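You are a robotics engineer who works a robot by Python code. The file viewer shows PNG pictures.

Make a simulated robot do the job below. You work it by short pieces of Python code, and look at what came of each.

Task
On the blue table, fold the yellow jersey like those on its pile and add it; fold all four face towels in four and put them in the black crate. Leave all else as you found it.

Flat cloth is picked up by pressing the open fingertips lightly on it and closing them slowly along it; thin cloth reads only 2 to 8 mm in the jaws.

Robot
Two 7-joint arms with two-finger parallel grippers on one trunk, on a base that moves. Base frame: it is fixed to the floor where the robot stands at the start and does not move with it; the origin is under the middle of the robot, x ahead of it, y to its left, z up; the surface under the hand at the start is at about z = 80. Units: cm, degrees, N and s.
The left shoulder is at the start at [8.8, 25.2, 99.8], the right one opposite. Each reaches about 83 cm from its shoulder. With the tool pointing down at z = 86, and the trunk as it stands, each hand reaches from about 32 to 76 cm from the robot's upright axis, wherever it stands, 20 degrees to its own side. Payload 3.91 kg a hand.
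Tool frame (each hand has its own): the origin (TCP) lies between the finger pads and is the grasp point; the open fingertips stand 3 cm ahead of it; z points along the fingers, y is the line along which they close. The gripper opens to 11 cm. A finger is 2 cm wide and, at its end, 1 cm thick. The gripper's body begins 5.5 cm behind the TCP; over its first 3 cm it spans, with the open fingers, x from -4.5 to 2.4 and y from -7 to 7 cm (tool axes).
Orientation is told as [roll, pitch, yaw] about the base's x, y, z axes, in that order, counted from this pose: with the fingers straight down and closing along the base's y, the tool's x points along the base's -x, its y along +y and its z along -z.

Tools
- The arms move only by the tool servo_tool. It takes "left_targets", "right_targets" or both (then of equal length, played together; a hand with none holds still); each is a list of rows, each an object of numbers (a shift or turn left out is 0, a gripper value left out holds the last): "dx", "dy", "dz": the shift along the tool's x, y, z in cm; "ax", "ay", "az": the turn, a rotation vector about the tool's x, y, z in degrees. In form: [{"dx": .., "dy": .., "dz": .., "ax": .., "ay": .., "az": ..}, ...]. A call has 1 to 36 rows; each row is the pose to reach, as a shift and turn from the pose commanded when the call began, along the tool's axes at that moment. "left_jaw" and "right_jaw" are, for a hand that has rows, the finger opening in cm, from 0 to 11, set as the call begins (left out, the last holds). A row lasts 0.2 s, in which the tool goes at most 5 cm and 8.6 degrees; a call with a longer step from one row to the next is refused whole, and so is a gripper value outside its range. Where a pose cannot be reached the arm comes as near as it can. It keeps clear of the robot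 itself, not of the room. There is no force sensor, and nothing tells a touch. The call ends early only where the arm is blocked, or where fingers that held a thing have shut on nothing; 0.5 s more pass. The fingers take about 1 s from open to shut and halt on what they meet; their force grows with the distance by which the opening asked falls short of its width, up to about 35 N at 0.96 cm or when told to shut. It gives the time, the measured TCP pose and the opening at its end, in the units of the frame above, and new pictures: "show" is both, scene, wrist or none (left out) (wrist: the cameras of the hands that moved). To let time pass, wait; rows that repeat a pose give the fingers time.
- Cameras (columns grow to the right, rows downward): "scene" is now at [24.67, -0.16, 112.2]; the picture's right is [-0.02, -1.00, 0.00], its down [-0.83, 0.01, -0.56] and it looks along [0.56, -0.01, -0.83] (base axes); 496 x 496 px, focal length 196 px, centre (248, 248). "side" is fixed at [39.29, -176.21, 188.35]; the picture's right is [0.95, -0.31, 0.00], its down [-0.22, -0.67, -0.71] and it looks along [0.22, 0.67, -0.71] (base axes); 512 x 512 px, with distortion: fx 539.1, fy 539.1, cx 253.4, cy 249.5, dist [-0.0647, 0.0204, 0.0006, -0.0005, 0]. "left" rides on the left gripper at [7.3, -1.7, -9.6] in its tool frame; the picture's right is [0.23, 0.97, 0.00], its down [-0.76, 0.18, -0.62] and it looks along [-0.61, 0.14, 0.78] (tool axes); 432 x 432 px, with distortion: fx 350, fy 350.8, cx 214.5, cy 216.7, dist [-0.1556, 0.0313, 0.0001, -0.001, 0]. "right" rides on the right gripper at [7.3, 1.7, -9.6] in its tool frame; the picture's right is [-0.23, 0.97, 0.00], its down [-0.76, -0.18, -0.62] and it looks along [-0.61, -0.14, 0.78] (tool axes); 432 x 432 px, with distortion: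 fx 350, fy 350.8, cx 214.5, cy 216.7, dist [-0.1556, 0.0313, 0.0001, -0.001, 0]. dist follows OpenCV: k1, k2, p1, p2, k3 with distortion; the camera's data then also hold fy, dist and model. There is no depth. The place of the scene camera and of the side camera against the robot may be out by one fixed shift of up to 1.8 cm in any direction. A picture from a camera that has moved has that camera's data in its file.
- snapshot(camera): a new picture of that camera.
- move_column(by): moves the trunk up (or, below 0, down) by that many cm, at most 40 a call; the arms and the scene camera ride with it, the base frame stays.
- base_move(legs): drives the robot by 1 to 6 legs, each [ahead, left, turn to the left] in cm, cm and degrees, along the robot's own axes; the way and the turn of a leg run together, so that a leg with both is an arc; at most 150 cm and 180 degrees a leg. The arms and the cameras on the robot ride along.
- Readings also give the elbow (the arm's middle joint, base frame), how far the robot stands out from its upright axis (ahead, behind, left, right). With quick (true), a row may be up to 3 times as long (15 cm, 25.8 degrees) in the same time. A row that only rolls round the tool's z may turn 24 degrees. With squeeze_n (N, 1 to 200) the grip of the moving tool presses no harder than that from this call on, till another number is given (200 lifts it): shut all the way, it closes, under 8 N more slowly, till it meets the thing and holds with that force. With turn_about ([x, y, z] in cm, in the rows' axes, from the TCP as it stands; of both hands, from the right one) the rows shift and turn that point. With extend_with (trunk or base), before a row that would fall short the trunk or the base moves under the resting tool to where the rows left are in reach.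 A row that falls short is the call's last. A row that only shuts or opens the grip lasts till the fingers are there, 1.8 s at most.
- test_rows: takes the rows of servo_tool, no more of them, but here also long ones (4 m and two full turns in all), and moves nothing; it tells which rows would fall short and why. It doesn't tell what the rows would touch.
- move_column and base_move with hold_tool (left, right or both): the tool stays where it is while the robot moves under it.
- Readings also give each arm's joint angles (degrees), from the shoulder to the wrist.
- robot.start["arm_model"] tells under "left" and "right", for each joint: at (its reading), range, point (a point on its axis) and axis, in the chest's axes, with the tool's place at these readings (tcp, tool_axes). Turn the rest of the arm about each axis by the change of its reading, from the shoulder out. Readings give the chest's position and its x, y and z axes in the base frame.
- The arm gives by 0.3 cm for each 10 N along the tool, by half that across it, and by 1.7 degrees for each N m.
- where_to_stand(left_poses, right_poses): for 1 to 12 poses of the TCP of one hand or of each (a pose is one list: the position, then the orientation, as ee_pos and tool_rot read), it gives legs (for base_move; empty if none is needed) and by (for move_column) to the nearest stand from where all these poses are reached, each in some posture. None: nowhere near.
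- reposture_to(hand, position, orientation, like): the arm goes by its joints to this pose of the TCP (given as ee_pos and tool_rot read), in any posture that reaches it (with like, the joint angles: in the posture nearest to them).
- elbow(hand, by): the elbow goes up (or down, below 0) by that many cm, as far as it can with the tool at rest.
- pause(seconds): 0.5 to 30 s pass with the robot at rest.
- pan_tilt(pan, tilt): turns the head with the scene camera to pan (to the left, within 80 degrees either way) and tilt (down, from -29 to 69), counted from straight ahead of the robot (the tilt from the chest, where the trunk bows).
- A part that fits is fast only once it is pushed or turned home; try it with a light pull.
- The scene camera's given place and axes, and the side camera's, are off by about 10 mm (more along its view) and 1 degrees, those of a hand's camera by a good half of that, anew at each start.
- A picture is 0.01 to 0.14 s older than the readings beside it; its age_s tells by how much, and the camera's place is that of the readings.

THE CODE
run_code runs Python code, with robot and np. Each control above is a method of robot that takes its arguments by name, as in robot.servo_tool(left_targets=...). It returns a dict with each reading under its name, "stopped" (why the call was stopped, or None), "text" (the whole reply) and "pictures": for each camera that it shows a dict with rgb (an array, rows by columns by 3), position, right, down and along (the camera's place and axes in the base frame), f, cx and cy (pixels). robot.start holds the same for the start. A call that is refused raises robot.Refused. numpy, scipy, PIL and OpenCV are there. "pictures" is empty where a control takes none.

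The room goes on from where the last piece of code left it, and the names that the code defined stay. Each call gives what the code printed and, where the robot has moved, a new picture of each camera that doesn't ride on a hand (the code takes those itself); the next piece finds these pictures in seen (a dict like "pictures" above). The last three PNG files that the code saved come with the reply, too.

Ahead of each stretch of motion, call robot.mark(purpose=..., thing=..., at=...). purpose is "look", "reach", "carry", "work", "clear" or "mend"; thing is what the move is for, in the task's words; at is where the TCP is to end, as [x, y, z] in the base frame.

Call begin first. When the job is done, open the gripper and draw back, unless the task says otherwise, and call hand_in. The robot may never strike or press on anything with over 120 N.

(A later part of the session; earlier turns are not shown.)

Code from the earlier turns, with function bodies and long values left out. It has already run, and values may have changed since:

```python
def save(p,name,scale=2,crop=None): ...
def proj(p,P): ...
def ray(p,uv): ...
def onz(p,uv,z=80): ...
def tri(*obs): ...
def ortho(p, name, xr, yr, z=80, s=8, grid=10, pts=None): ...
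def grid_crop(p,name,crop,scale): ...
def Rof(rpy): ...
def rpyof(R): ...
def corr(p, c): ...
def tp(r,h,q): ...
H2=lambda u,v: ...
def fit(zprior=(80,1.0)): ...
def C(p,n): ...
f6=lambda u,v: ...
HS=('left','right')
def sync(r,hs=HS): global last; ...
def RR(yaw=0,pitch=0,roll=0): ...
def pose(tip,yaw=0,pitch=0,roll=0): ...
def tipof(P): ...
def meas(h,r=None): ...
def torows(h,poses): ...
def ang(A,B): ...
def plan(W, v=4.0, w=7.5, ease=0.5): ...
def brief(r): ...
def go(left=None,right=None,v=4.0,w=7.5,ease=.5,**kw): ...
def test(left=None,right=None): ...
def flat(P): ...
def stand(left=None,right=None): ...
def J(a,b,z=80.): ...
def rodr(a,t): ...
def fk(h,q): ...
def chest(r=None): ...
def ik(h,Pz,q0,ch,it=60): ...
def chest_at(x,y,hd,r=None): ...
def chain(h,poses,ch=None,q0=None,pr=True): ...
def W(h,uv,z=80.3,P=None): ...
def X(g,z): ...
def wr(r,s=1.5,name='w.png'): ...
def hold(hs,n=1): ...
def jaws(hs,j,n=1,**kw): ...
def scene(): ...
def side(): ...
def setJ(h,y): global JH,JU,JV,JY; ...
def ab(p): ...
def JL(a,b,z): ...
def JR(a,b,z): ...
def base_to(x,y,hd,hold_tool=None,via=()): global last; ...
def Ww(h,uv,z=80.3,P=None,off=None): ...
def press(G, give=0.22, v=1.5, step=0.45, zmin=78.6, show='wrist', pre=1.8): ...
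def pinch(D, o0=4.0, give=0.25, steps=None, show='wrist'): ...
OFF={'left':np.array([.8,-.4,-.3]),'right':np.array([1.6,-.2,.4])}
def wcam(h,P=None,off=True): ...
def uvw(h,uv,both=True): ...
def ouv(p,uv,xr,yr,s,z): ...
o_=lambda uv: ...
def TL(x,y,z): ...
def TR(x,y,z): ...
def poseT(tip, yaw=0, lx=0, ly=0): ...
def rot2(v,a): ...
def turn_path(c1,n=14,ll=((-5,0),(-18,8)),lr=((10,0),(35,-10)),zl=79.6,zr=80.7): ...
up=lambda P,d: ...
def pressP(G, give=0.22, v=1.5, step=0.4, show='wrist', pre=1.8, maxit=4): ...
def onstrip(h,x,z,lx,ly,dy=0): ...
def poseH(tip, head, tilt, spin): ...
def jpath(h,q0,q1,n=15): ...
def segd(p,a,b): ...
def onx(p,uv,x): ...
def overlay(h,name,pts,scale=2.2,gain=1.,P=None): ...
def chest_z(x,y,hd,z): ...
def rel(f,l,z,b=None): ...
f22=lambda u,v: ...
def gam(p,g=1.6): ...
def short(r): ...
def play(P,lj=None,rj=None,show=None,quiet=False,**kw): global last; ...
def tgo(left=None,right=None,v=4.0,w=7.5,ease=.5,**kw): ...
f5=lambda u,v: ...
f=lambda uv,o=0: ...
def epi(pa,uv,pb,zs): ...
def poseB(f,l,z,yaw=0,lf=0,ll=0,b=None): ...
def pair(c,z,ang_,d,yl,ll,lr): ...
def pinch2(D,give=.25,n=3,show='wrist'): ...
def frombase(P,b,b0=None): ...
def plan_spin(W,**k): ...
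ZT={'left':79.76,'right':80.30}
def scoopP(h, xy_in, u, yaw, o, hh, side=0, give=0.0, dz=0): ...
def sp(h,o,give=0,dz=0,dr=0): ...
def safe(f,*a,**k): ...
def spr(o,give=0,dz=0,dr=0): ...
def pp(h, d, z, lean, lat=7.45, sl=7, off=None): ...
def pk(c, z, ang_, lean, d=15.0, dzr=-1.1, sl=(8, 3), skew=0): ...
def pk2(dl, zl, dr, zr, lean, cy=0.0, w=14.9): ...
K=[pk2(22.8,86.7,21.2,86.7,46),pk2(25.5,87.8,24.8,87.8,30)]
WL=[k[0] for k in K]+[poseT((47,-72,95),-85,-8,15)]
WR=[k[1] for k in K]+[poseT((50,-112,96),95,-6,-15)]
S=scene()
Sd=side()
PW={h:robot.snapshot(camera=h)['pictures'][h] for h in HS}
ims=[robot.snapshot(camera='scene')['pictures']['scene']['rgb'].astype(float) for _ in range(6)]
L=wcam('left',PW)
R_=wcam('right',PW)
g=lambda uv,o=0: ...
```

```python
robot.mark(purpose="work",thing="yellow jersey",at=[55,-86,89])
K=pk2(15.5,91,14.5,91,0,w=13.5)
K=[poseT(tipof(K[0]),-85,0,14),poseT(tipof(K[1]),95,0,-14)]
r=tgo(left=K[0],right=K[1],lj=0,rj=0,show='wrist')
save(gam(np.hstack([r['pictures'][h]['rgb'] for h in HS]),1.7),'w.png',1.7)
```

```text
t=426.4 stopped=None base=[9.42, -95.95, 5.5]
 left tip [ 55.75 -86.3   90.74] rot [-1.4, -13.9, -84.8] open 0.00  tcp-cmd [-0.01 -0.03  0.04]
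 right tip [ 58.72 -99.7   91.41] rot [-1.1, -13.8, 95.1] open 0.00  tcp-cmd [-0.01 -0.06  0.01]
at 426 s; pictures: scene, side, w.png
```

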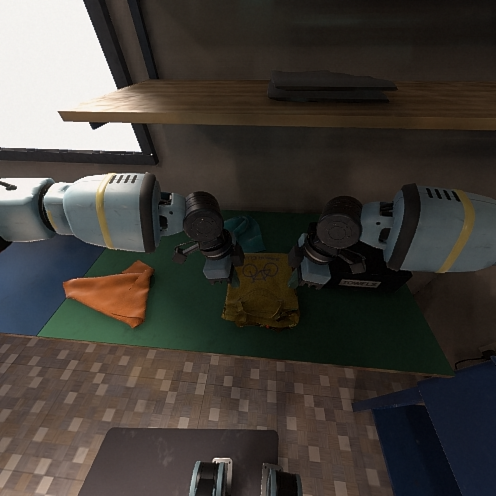

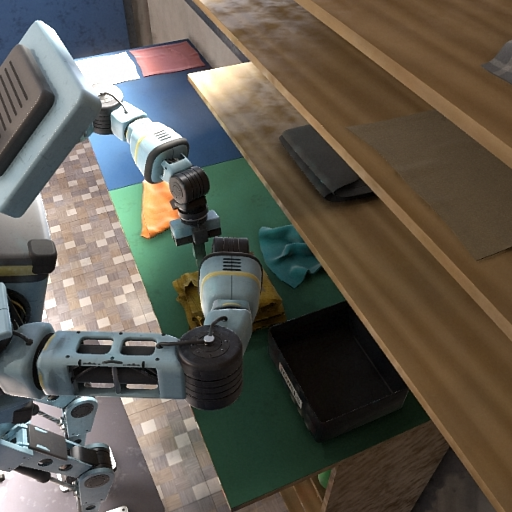

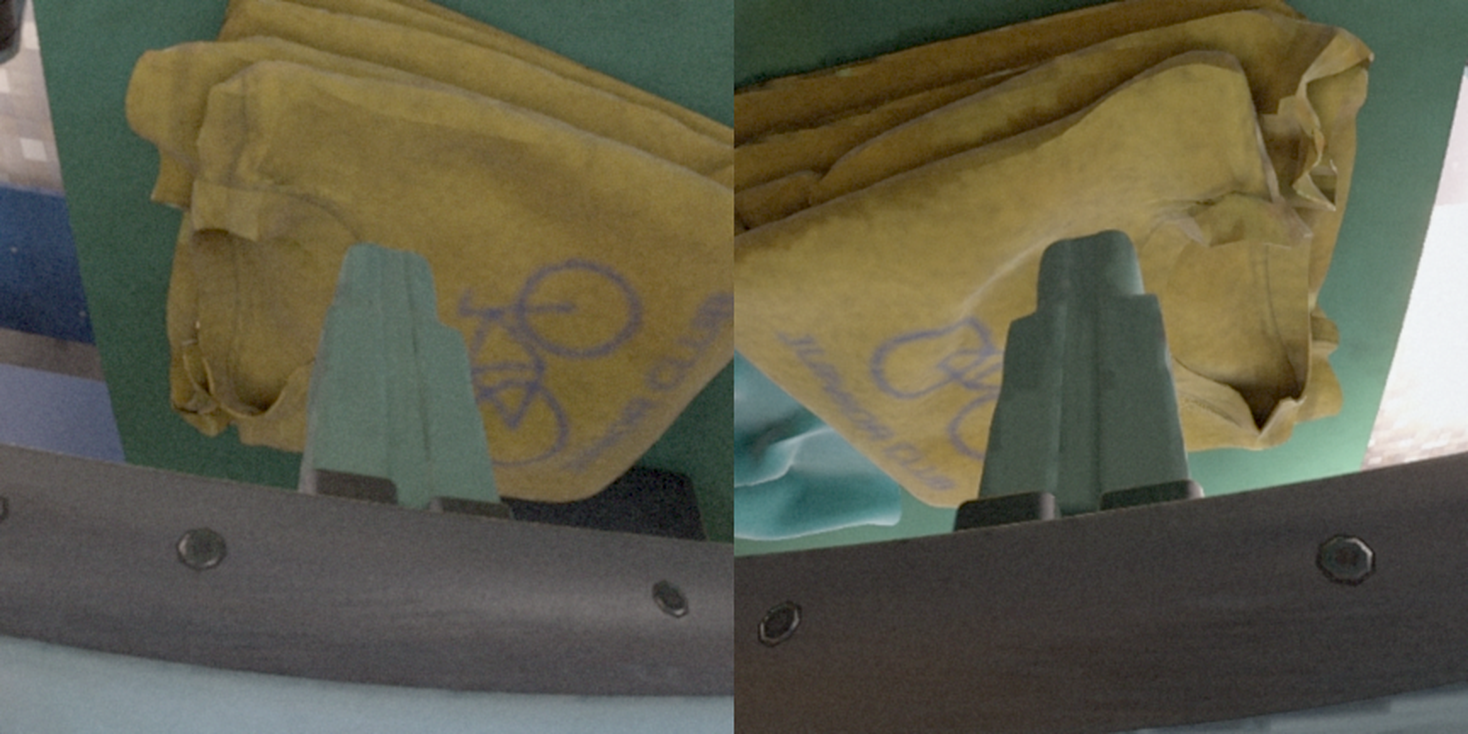

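```python
def sm(dl,dr,z):
    K=pk2(dl,z,dr,z,0,w=14.5);return poseT(tipof(K[0]),-85,0,14),poseT(tipof(K[1]),95,0,-14)
K=[sm(16.6,15.3,85.2),sm(18.2,17.8,85.0)]
r=tgo(left=[k[0] for k in K],right=[k[1] for k in K],v=1.3,show='wrist');a=np.hstack([r['pictures'][h]['rgb'] for h in HS])
save(gam(a,1.7),'w.png',1.6)
S=scene();grid_crop(dict(rgb=gam(S,1.6)),'a.png',(190,215,330,360),6)
```

```text
t=428.2 stopped=None base=[9.42, -95.95, 5.5]
 left tip [ 53.25 -86.03  84.89] rot [-1.0, -14.1, -84.8] open 0.00  tcp-cmd [ 0.2  -0.01  0.19]
 right tip [  55.51 -100.52   85.51] rot [-1.5, -13.9, 95.1] open 0.00  tcp-cmd [ 0.   -0.09  0.11]
at 428 s; pictures: scene, side, w.png, a.png
```

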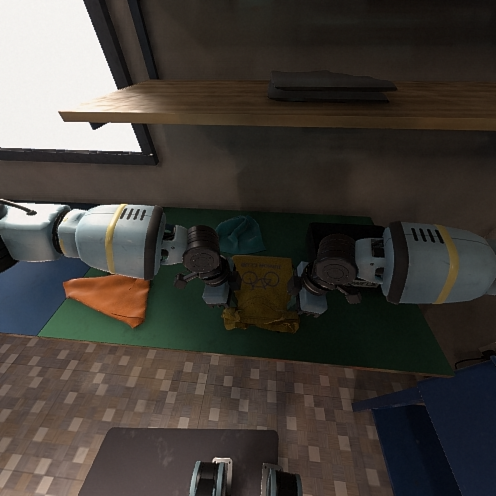

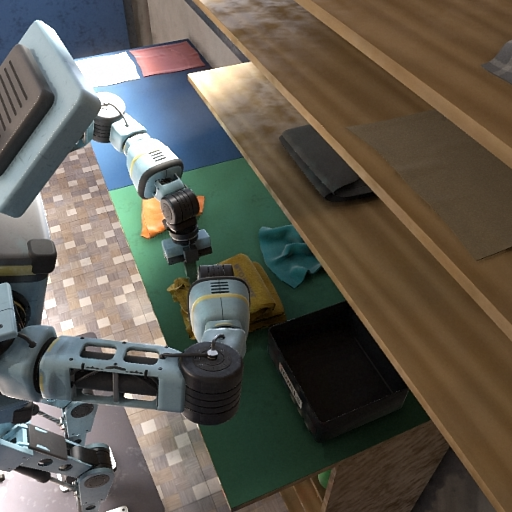

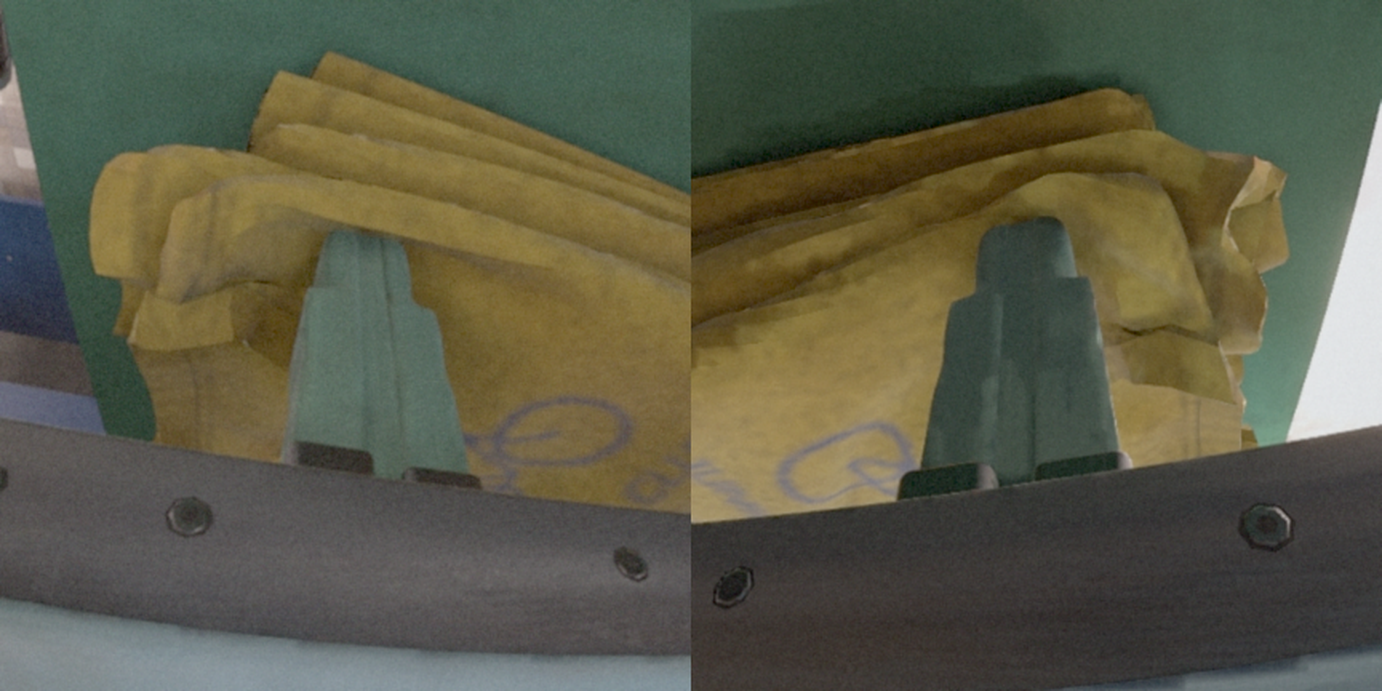

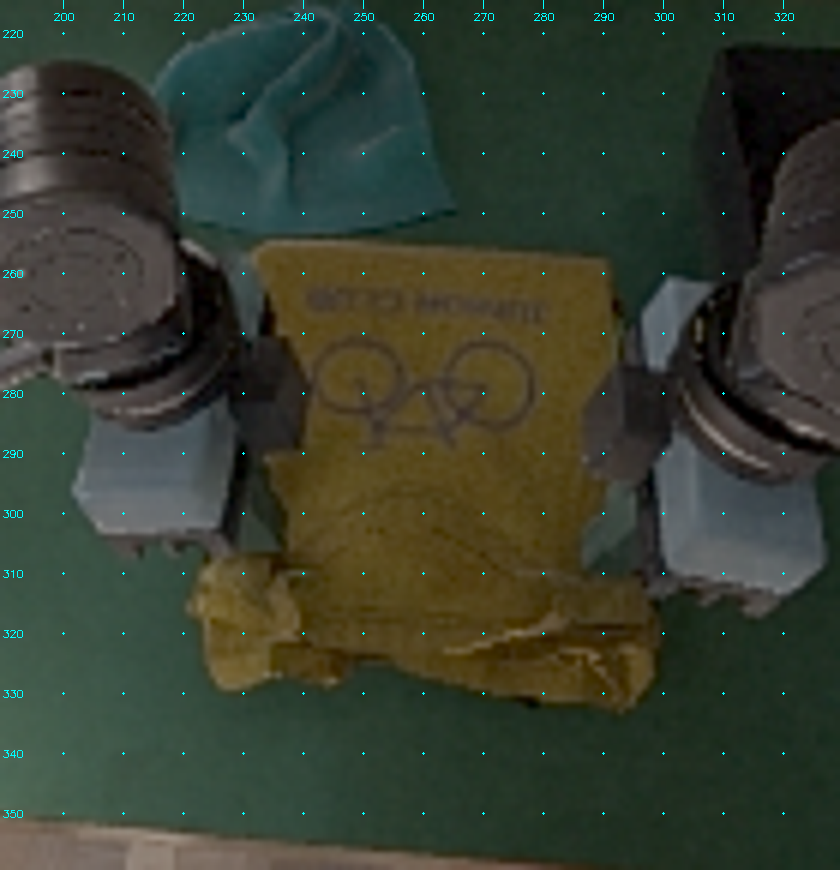

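```python
robot.mark(purpose="clear",thing="yellow jersey",at=[52,-70,99])
K=sm(18.2,17.8,90)
r=tgo(left=[K[0],poseT((54,-71,97),-60,-12,12)],right=[K[1],poseT((52,-116,97),60,-6,-12)],v=3.5)
S=scene();Sd=side();grid_crop(dict(rgb=gam(S,1.6)),'a.png',(190,215,330,360),6)
grid_crop(dict(rgb=gam(Sd,1.2)),'c.png',(150,200,330,370),5)
ortho(dict(S,rgb=gam(S,1.6)),'o.png',(40,100),(-110,-55),z=81,s=15,grid=5)
```

```text
t=430.3 stopped=None base=[9.43, -95.95, 5.5]
 left tip [ 54.05 -70.94  96.99] rot [4.6, -16.4, -60.9] open 0.00  tcp-cmd [ 0.05  0.06 -0.01]
 right tip [  51.98 -116.04   96.99] rot [1.0, -13.4, 59.9] open 0.00  tcp-cmd [-0.01 -0.05 -0.01]
at 430 s; pictures: scene, side, a.png, c.png, o.png
```

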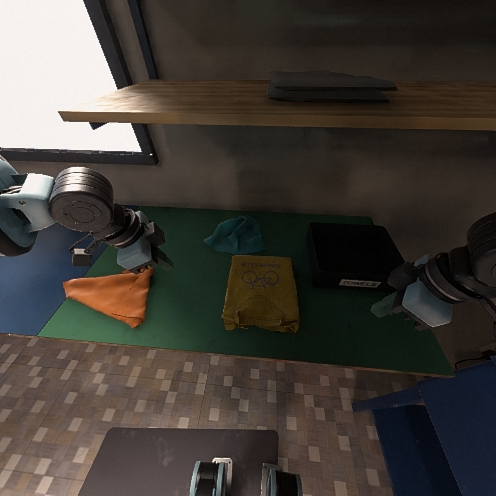

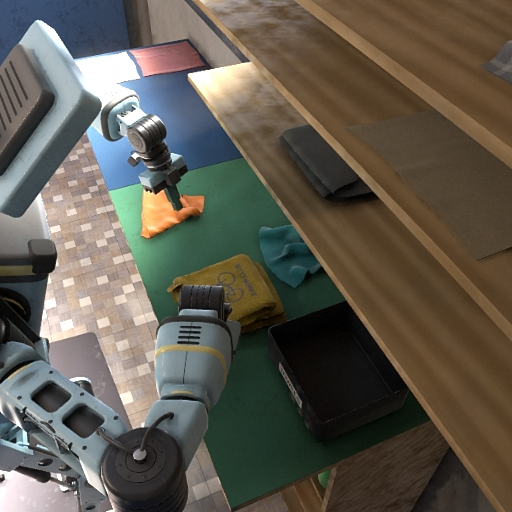

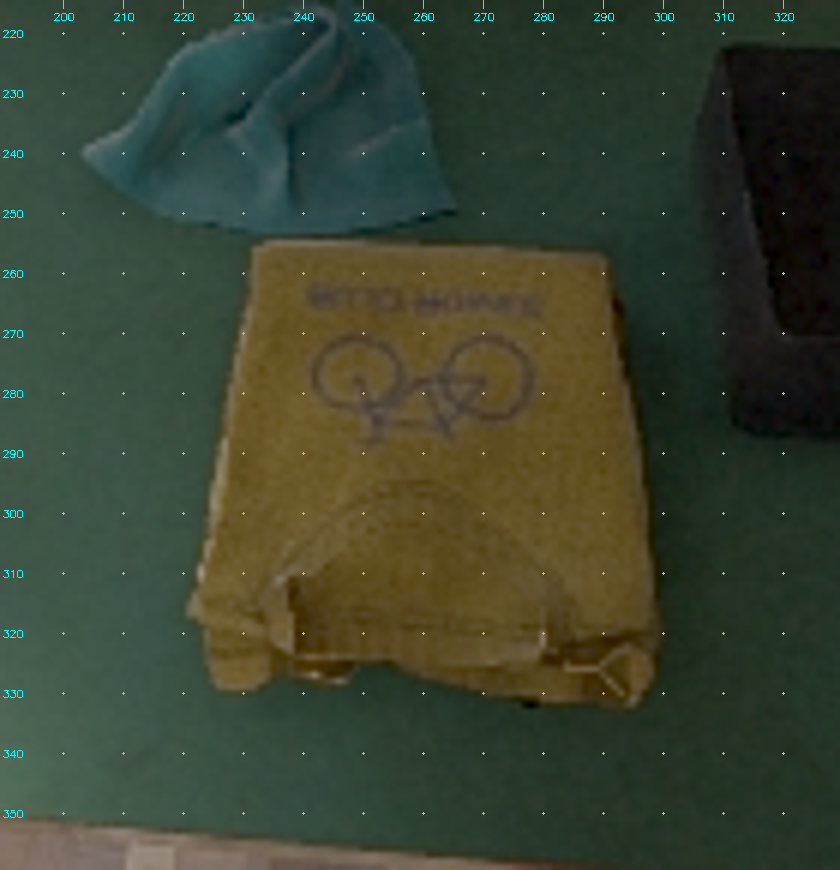

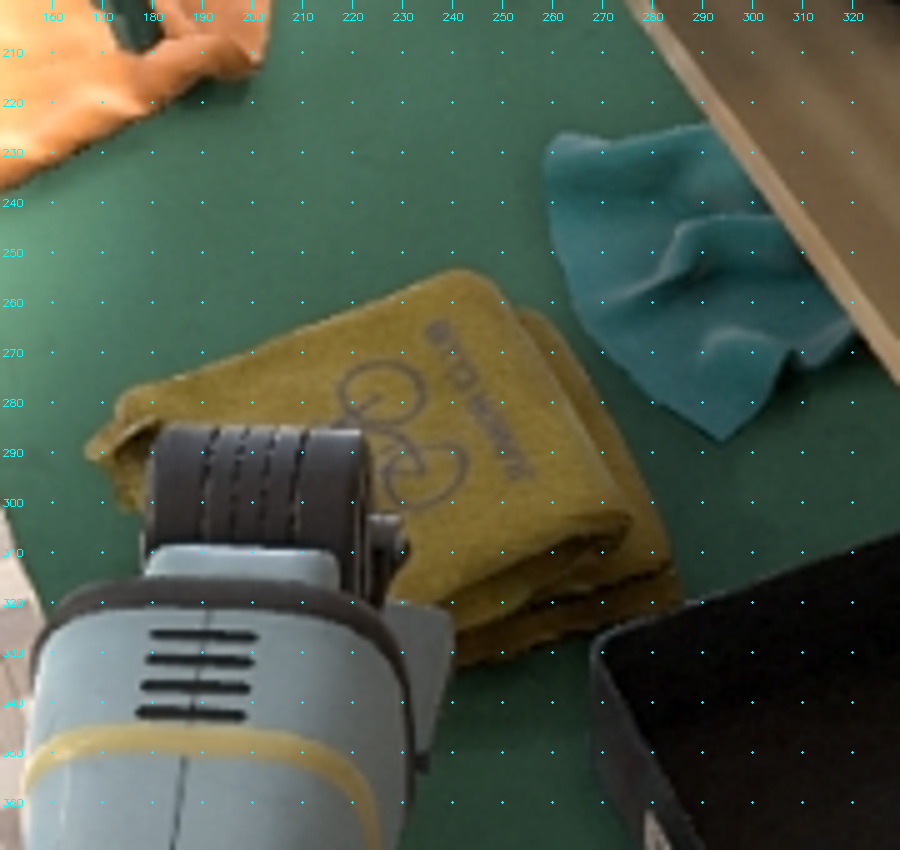

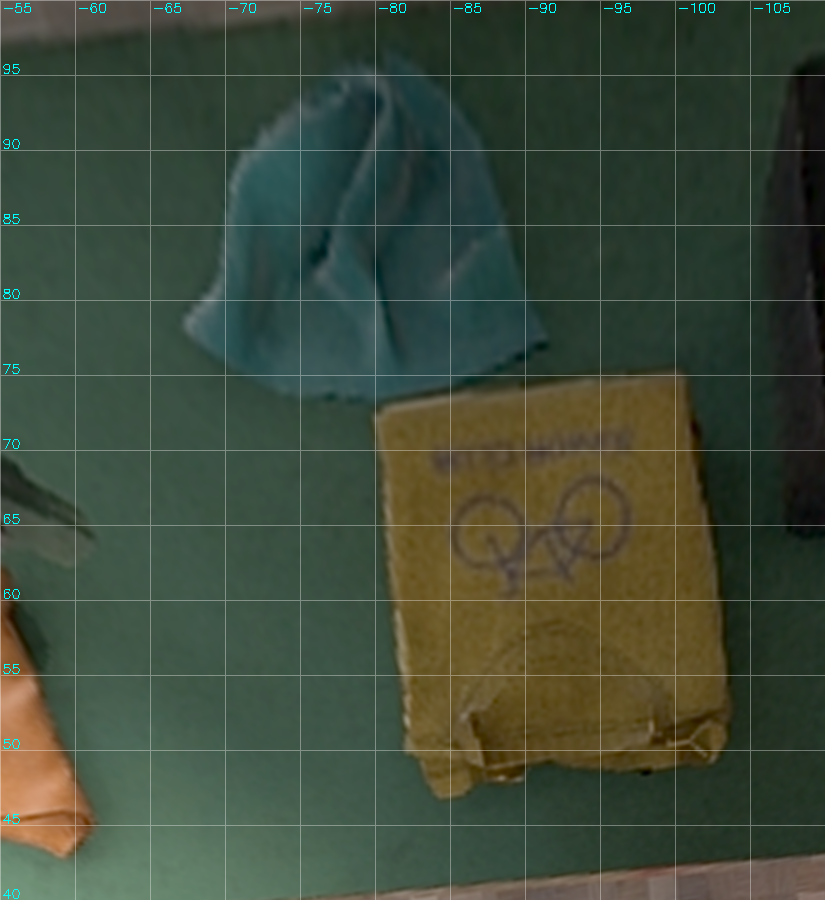

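```python
TLp=poseT((79,-69.5,86),-115,-8,6);TRp=poseT((79.5,-89.5,86.5),103,-6,-4)
for b in [(15,-83,5),(17,-83,5)]:
  for z in (102,106):
    ch=chest_z(*b,z);print(b,z)
    chain('left',[poseT((66,-70,92),-95,-20,8),TLp,poseT((79,-69.5,80),-115,-3,2),poseT((72,-55,100),-85,-48,6)],ch)
    chain('right',[poseT((66,-95,94),85,-20,-8),TRp,poseT((79.5,-89.5,80.5),103,-3,0),poseT((74,-78,100),95,-48,-6)],ch)
```

```text
(15, -83, 5) 102
left [ 66. -70.  92.] q [147.  35. -95. 113.  93. -77. -20.] err 0.0 elbow [ 47. -38. 112.] wrist [ 58. -67. 112.]
left [ 79. -70.  86.] q [136.  18. -97.  69. 100. -80. -69.] err 0.0 elbow [ 52. -47. 107.] wrist [ 76. -67. 108.]
left [ 79. -70.  80.] q [ 132.   13. -101.   63.   99.  -81.  -71.] err 0.0 elbow [ 54. -50. 104.] wrist [ 78. -69. 102.]
left [ 72. -55. 100.] q [149.  58. -93. 120.  71. -69. -23.] err 0.0 elbow [ 37. -29. 109.] wrist [ 56. -53. 115.]
right [ 66. -95.  94.] q [147.  47. -90. 121.  93. -84.  -5.] err 0.0 elbow [  51. -128.  110.] wrist [ 58. -98. 114.]
right [ 80. -90.  86.] q [136.  23. -95.  74.  97. -85. -47.] err 0.0 elbow [  58. -115.  107.] wrist [ 77. -91. 108.]
right [ 80. -90.  80.] q [131.  20. -98.  71.  95. -85. -48.] err 0.0 elbow [  58. -113.  104.] wrist [ 78. -90. 102.]
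right [ 74. -78. 100.] q [151.  16. -94. 104.  66. -84.   0.] err 0.0 elbow [  56. -111.  115.] wrist [ 58. -80. 115.]
(15, -83, 5) 106
left [ 66. -70.  92.] q [141.  34. -99. 114.  88. -72. -19.] err 0.0 elbow [ 47. -39. 114.] wrist [ 58. -67. 112.]
left [ 79. -70.  86.] q [ 130.   17. -100.   68.   99.  -76.  -70.] err 0.0 elbow [ 52. -48. 109.] wrist [ 76. -67. 108.]
left [ 79. -70.  80.] q [ 125.   11. -103.   59.   99.  -77.  -73.] err 0.0 elbow [ 53. -51. 106.] wrist [ 78. -69. 102.]
left [ 72. -55. 100.] q [ 147.   58. -102.  121.   66.  -62.  -19.] err 0.0 elbow [ 36. -29. 113.] wrist [ 56. -53. 115.]
right [ 66. -95.  94.] q [141.  47. -95. 122.  88. -80.  -4.] err 0.0 elbow [  50. -128.  113.] wrist [ 58. -98. 114.]
right [ 80. -90.  86.] q [130.  22. -98.  73.  96. -81. -48.] err 0.0 elbow [  57. -115.  109.] wrist [ 77. -91. 108.]
right [ 80. -90.  80.] q [ 125.   18. -101.   68.   95.  -80.  -49.] err 0.0 elbow [  58. -112.  106.] wrist [ 78. -90. 102.]
right [ 74. -78. 100.] q [ 147.   15. -101.  105.   64.  -79.    5.] err 0.0 elbow [  55. -111.  119.] wrist [ 58. -80. 115.]
(17, -83, 5) 102
left [ 66. -70.  92.] q [148.  36. -95. 117.  93. -77. -17.] err 0.0 elbow [ 48. -38. 112.] wrist [ 58. -67. 112.]
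left [ 79. -70.  86.] q [137.  20. -98.  76. 100. -80. -65.] err 0.0 elbow [ 54. -46. 107.] wrist [ 76. -67. 108.]
left [ 79. -70.  80.] q [ 132.   16. -101.   70.   99.  -81.  -67.] err 0.0 elbow [ 55. -48. 105.] wrist [ 78. -69. 102.]
left [ 72. -55. 100.] q [149.  60. -91. 124.  72. -70. -21.] err 0.0 elbow [ 38. -28. 108.] wrist [ 56. -53. 115.]
right [ 66. -95.  94.] q [148.  48. -89. 125.  94. -85.  -2.] err 0.0 elbow [  52. -128.  110.] wrist [ 58. -98. 114.]
right [ 80. -90.  86.] q [136.  25. -95.  80.  97. -85. -43.] err 0.0 elbow [  59. -116.  107.] wrist [ 77. -91. 108.]
right [ 80. -90.  80.] q [132.  22. -98.  77.  95. -84. -44.] err 0.0 elbow [  60. -114.  104.] wrist [ 78. -90. 102.]
right [ 74. -78. 100.] q [151.  16. -93. 107.  66. -87.   3.] err 0.0 elbow [  58. -111.  115.] wrist [ 58. -80. 115.]
(17, -83, 5) 106
left [ 66. -70.  92.] q [142.  35. -99. 118.  88. -72. -16.] err 0.0 elbow [ 48. -38. 114.] wrist [ 58. -67. 112.]
left [ 79. -70.  86.] q [ 131.   20. -101.   75.   99.  -75.  -66.] err 0.0 elbow [ 54. -46. 110.] wrist [ 76. -67. 108.]
left [ 79. -70.  80.] q [ 126.   14. -104.   67.   98.  -76.  -69.] err 0.0 elbow [ 55. -49. 107.] wrist [ 78. -69. 102.]
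left [ 72. -55. 100.] q [ 148.   61. -102.  125.   66.  -64.  -17.] err 0.0 elbow [ 37. -28. 113.] wrist [ 56. -53. 115.]
right [ 66. -95.  94.] q [142.  48. -94. 126.  88. -80.  -1.] err 0.0 elbow [  52. -128.  113.] wrist [ 58. -98. 114.]
right [ 80. -90.  86.] q [131.  25. -98.  79.  96. -80. -44.] err 0.0 elbow [  59. -116.  109.] wrist [ 77. -91. 108.]
right [ 80. -90.  80.] q [ 126.   21. -102.   74.   94.  -80.  -45.] err 0.0 elbow [  60. -114.  107.] wrist [ 78. -90. 102.]
right [ 74. -78. 100.] q [ 148.   15. -100.  108.   64.  -81.    8.] err 0.0 elbow [  57. -111.  119.] wrist [ 58. -80. 115.]
at 430 s; pictures: none, as the robot has not moved
```

```python
robot.mark(purpose="reach",thing="teal face towel",at=[79,-69.5,89])
A=poseT((66,-70,91),-95,-22,8);B_=poseT((66,-96,94),85,-26,-8)
chain('left',[A]);chain('right',[B_])
r=tgo(left=A,right=B_,lj=4,rj=4)
r=robot.move_column(by=-16,hold_tool='both');sync(r);print(r['chest position'],r['stopped'])
r=base_to(16,-83,5,hold_tool='both')
r=tgo(left=[poseT((74,-69.5,89.5),-105,-12,6),poseT((78.5,-69.8,86.5),-112,-6,5)],right=[poseT((75,-92,92.5),97,-12,-6),poseT((79.8,-89.5,87),102,-3,-3)],show='wrist')
save(gam(np.hstack([r['pictures'][h]['rgb'] for h in HS]),1.5),'w.png',1.5)
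L=wcam('left',off=False);R_=wcam('right',off=False)
ortho(dict(L,rgb=gam(L,1.6)),'o.png',(70,88),(-80,-62),z=80.0,s=36,grid=2)
ortho(dict(R_,rgb=gam(R_,1.6)),'o2.png',(70,88),(-97,-79),z=80.6,s=36,grid=2)
```

```text
left [ 66. -70.  91.] q [ 117.   43. -112.   97.   79.  -51.  -41.] err 0.0 elbow [ 36. -48. 121.] wrist [ 58. -67. 111.]
right [ 66. -96.  94.] q [ 118.   22. -109.  100.   67.  -64.    7.] err 0.0 elbow [  49. -128.  122.] wrist [ 56. -99. 114.]
t=432.2 stopped=None base=[9.42, -95.95, 5.5]
 left tip [ 66.07 -70.06  91.03] rot [22.8, -6.1, -96.3] open 4.00  tcp-cmd [ 0.07 -0.05  0.03]
 right tip [ 65.99 -96.07  94.01] rot [-25.4, -10.0, 87.0] open 4.00  tcp-cmd [-0.01 -0.07  0.01]
[15.88, -95.73, 103.98] None
[[7.737366936533496, 12.293632170150694, -0.5]]
t=438.4 stopped=None base=[16.03, -83.75, 4.7]
 left tip [ 66.04 -69.95  91.04] rot [22.6, -6.0, -96.2] open 4.00  tcp-cmd [0. 0. 0.]
 right tip [ 65.97 -95.98  94.06] rot [-25.5, -10.1, 87.2] open 4.00  tcp-cmd [0. 0. 0.]
t=440.1 stopped=None base=[16.02, -83.76, 4.7]
 left tip [ 78.45 -69.82  86.49] rot [7.3, -2.3, -112.0] open 4.00  tcp-cmd [-0.05 -0.03 -0.01]
 right tip [ 79.83 -89.53  87.  ] rot [-3.5, -2.4, 102.0] open 4.00  tcp-cmd [ 0.04 -0.03 -0.  ]
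at 440 s; pictures: scene, side, w.png, o.png, o2.png
```

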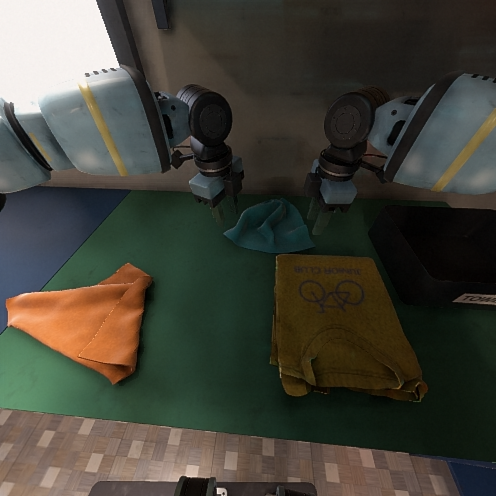

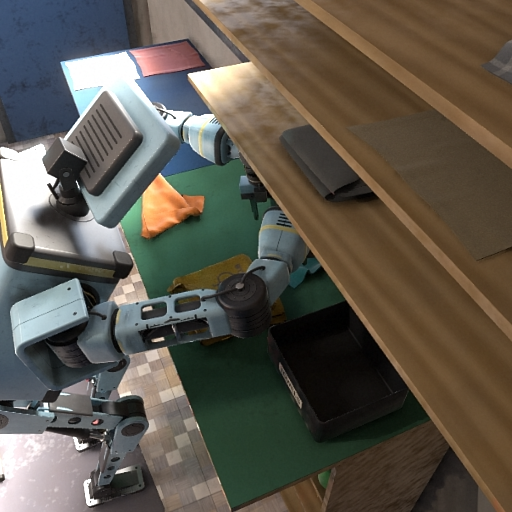

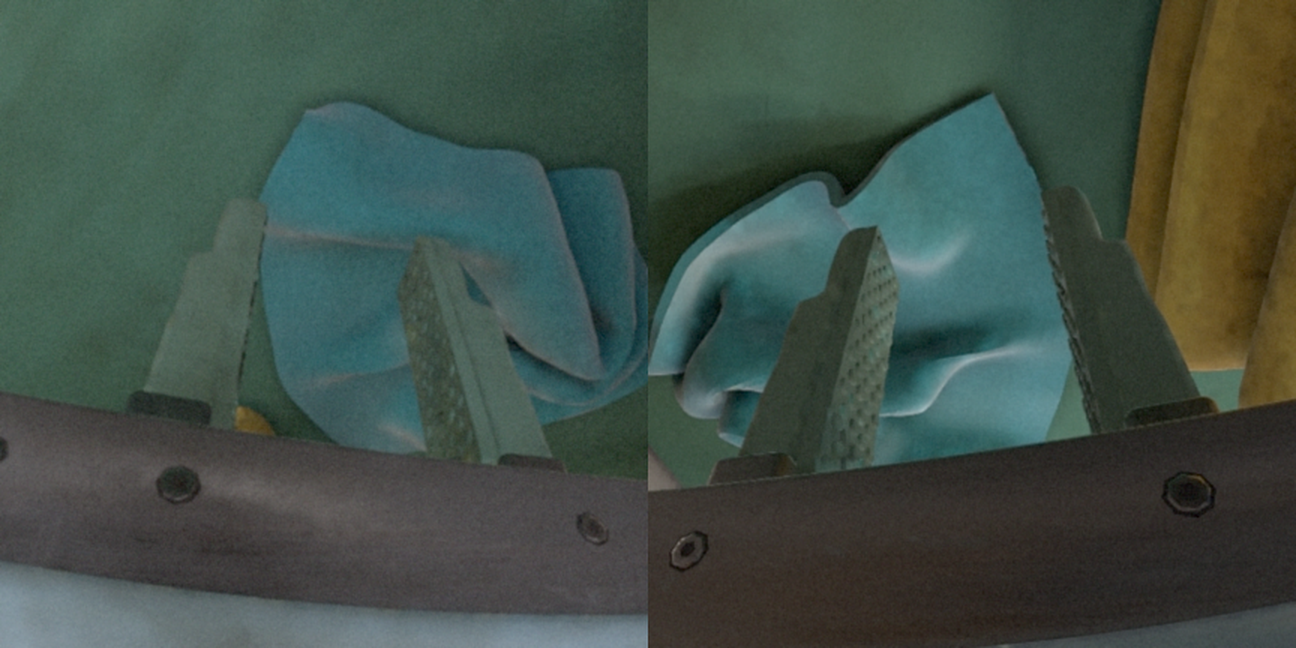

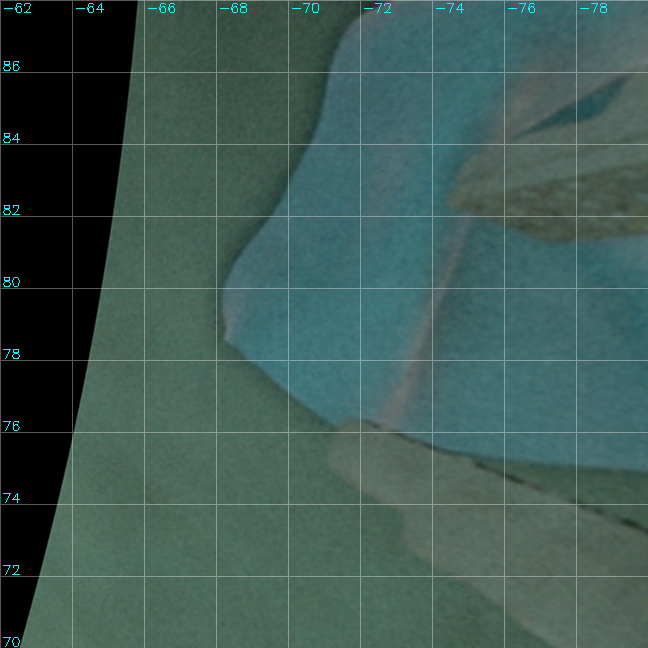

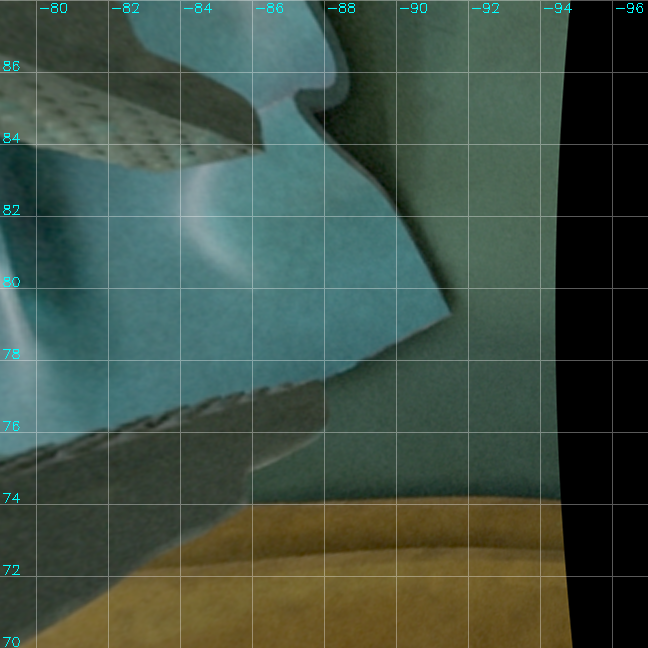

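```python
def edgeP(h,E,n,yaw,o=3.4,gap=.6,lean=3,side=0,z=None):
    # E on the edge (told), n inward normal
    n=np.array(n,float);n/=np.linalg.norm(n);c=np.array(E)+n*(o/2-gap);w=np.array([-n[1],n[0]])
    z=z or ZT[h]+.17+abs(np.sin(np.radians(side)))
    return poseT(X(c,z),yaw,*(-lean*n+side*w)),n
GL,nl=edgeP('left',(77.35,-69.85),(.78,-.63),-129);GR,nr=edgeP('right',(78.4,-89.7),(.89,.46),117,lean=2.5)
print(test([GL],[GR]))
play(plan({'left':[up(GL,2.5)],'right':[up(GR,2.5)]}),lj=3.4,rj=3.4,quiet=True)
r=pressP({'left':GL,'right':GR},pre=1.0,give=.3);a=np.hstack([r['pictures'][h]['rgb'][40:330] for h in HS])
r=pinch2({'left':1.1*nl,'right':1.1*nr},give=.35);b_=np.hstack([r['pictures'][h]['rgb'][40:330] for h in HS])
save(gam(np.vstack([a,b_]),1.5),'w.png',1.4)
```

```text
every row is in reach
t=442.1 stopped=None base=[16.03, -83.76, 4.7]
 left tip [ 78.33 -70.39  80.23] rot [3.5, 0.2, -128.9] open 3.40  tcp-cmd [0.1  0.16 0.59]
 right tip [ 79.43 -89.17  80.62] rot [-3.1, 0.3, 117.0] open 3.39  tcp-cmd [0.02 0.03 0.37]
t=445.0 stopped=None base=[16.03, -83.76, 4.7]
 left tip [ 78.98 -71.11  80.19] rot [3.1, 0.0, -128.8] open 0.40  tcp-cmd [-0.09  0.12  0.32]
 right tip [ 80.34 -88.69  80.68] rot [-2.5, 0.0, 116.9] open 0.40  tcp-cmd [-0.02 -0.    0.41]
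at 445 s; pictures: scene, side, w.png
```

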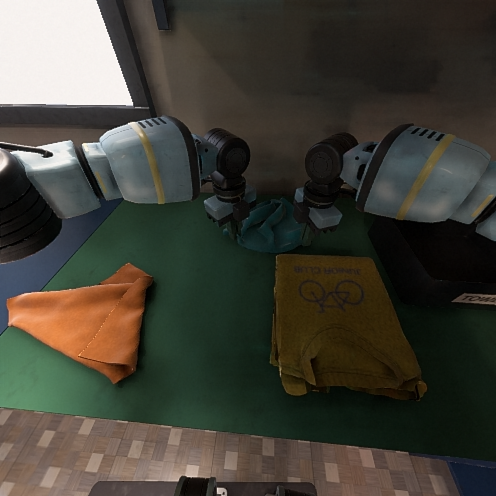

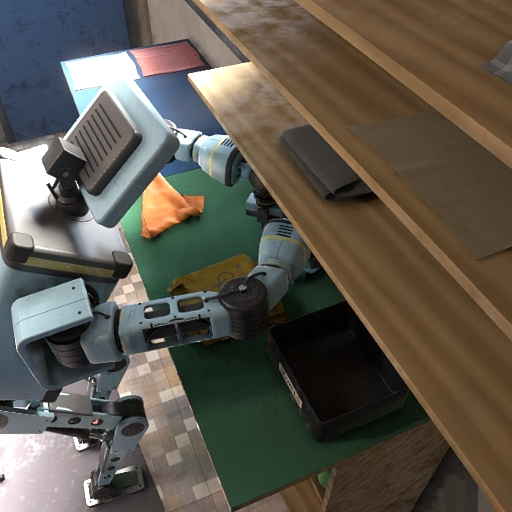

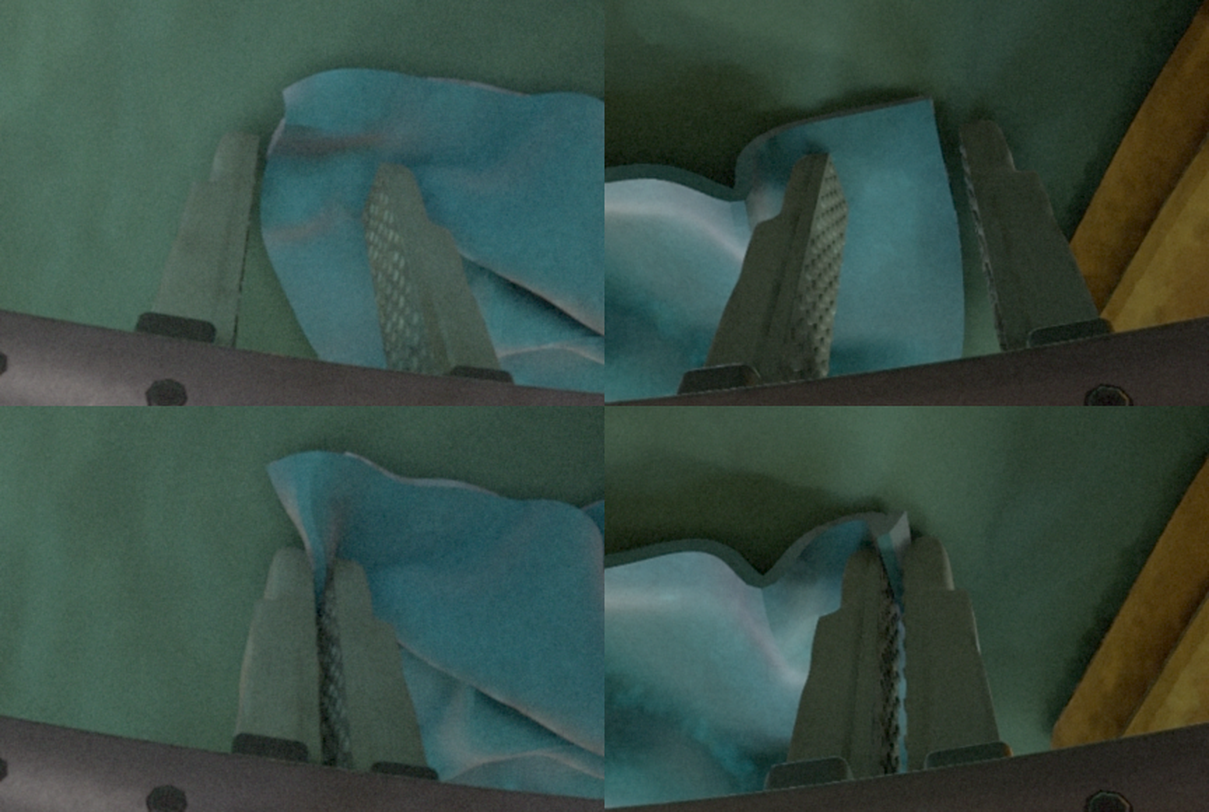

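```python
robot.mark(purpose="carry",thing="teal face towel",at=[68,8,99])
WL=[poseT((78.5,-68,88),-115,-12,4),poseT((77,-62,94),-98,-30,5),poseT((74.5,-52,96),-85,-40,5)]
WR=[poseT((80,-87,89.5),110,-12,-3),poseT((79.5,-82.5,95),100,-30,-5),poseT((77.3,-73.5,96.6),95,-40,-5)]
chain('left',WL);chain('right',WR)
r=tgo(left=WL,right=WR,v=3,show='wrist');wr(r)
print(r['left_elbow'],r['right_elbow'],r['stands out'])
```

```text
left [ 78. -68.  88.] q [137.  22. -99.  78.  96. -78. -64.] err 0.0 elbow [ 52. -45. 109.] wrist [ 74. -66. 109.]
left [ 77. -62.  94.] q [144.  39. -99. 101.  83. -70. -39.] err 0.0 elbow [ 46. -37. 112.] wrist [ 66. -60. 113.]
left [ 74. -52.  96.] q [146.  58. -99. 112.  76. -65. -31.] err 0.0 elbow [ 38. -29. 110.] wrist [ 60. -50. 113.]
right [ 80. -87.  90.] q [136.  21. -95.  78.  92. -84. -48.] err 0.0 elbow [  58. -114.  109.] wrist [ 75. -88. 111.]
right [ 80. -82.  95.] q [143.  19. -96.  90.  79. -78. -23.] err 0.0 elbow [  58. -113.  113.] wrist [ 69. -84. 114.]
right [ 77. -74.  97.] q [145.   6. -97.  88.  71. -79.  -5.] err 0.0 elbow [  58. -106.  114.] wrist [ 63. -75. 113.]
t=448.0 stopped=None base=[16.03, -83.76, 4.7]
 left tip [ 74.44 -52.12  96.05] rot [39.7, -8.0, -87.8] open 0.40  tcp-cmd [-0.06 -0.11  0.05]
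 right tip [ 77.25 -73.28  96.72] rot [-40.3, -1.9, 95.8] open 0.40  tcp-cmd [-0.04  0.19  0.12]
[38.0, -29.19, 109.8] [57.59, -105.59, 114.29] [63.0, 32.0, 59.0, 32.0]
at 448 s; pictures: scene, side, w.png
```

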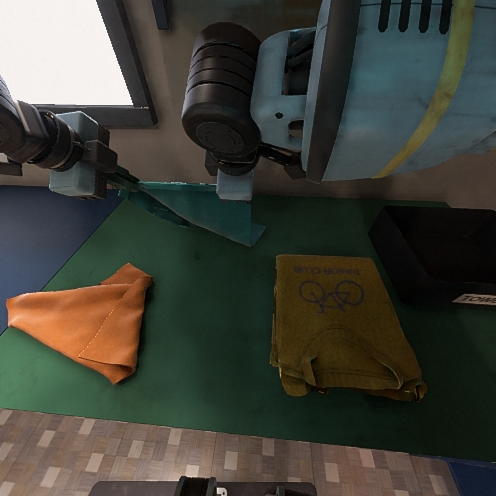

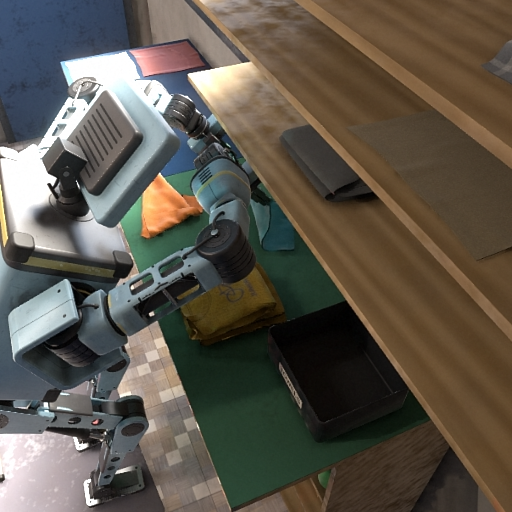

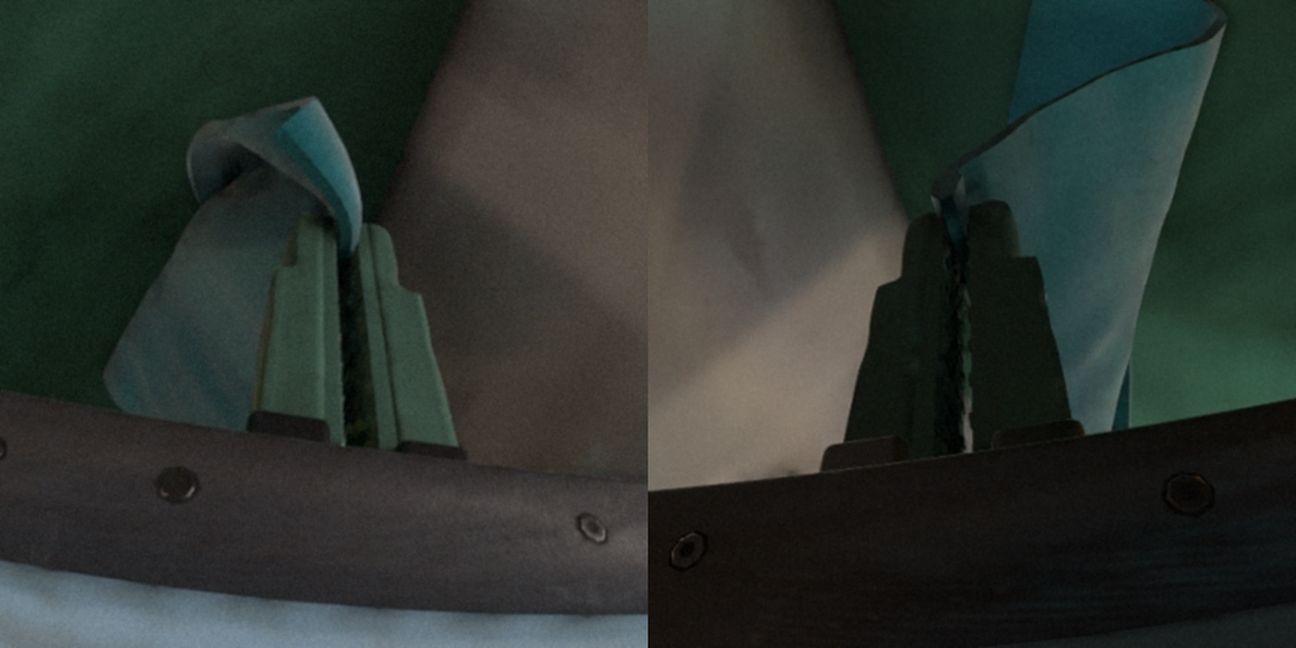

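```python
r=base_to(10,-4,5,via=[(12,-62,5)])
def tw(c,z,lean,d=21.0,ang_=5.4,sl=5,skew=.5):
    out=[]
    for h,s in (('left',1),('right',-1)):
        R=rodr([0,0,1],np.radians(ang_))@rodr([0,1,0],np.radians(lean))@rodr([1,0,0],np.radians(-s*sl))@RR(-90*s)
        t=np.r_[np.array(c)+rot2([0,s*d/2],ang_),z]+[OFF[h][0],OFF[h][1],OFF[h][2]]
        out.append((t-3*R[:,2],R))
    return out
K=[tw((70,8),104,-30),tw((71,1),109,-22)]
r=tgo(left=[k[0] for k in K],right=[k[1] for k in K],show='wrist');wr(r)
S=scene();save(gam(S,1.4),'a.png',2)
```

```text
[[-2.1758211379853294, 22.02283862831077, 0.2999999999999998], [3.0626436831806827, 57.95360397481656, 0.0]]
t=456.1 stopped=None base=[9.57, -3.04, 4.9]
 left tip [68.08 27.96 96.01] rot [39.6, -8.0, -87.8] open 0.40  tcp-cmd [0. 0. 0.]
 right tip [70.79  6.79 96.63] rot [-40.3, -1.8, 95.7] open 0.40  tcp-cmd [0. 0. 0.]
t=458.2 stopped=None base=[9.57, -3.06, 4.9]
 left tip [ 70.75  10.97 108.74] rot [22.2, -4.7, -86.5] open 0.40  tcp-cmd [-0.07 -0.08  0.04]
 right tip [ 73.6   -9.79 109.45] rot [-22.4, -4.5, 97.1] open 0.40  tcp-cmd [-0.01 -0.13  0.05]
at 459 s; pictures: scene, side, w.png, a.png
```

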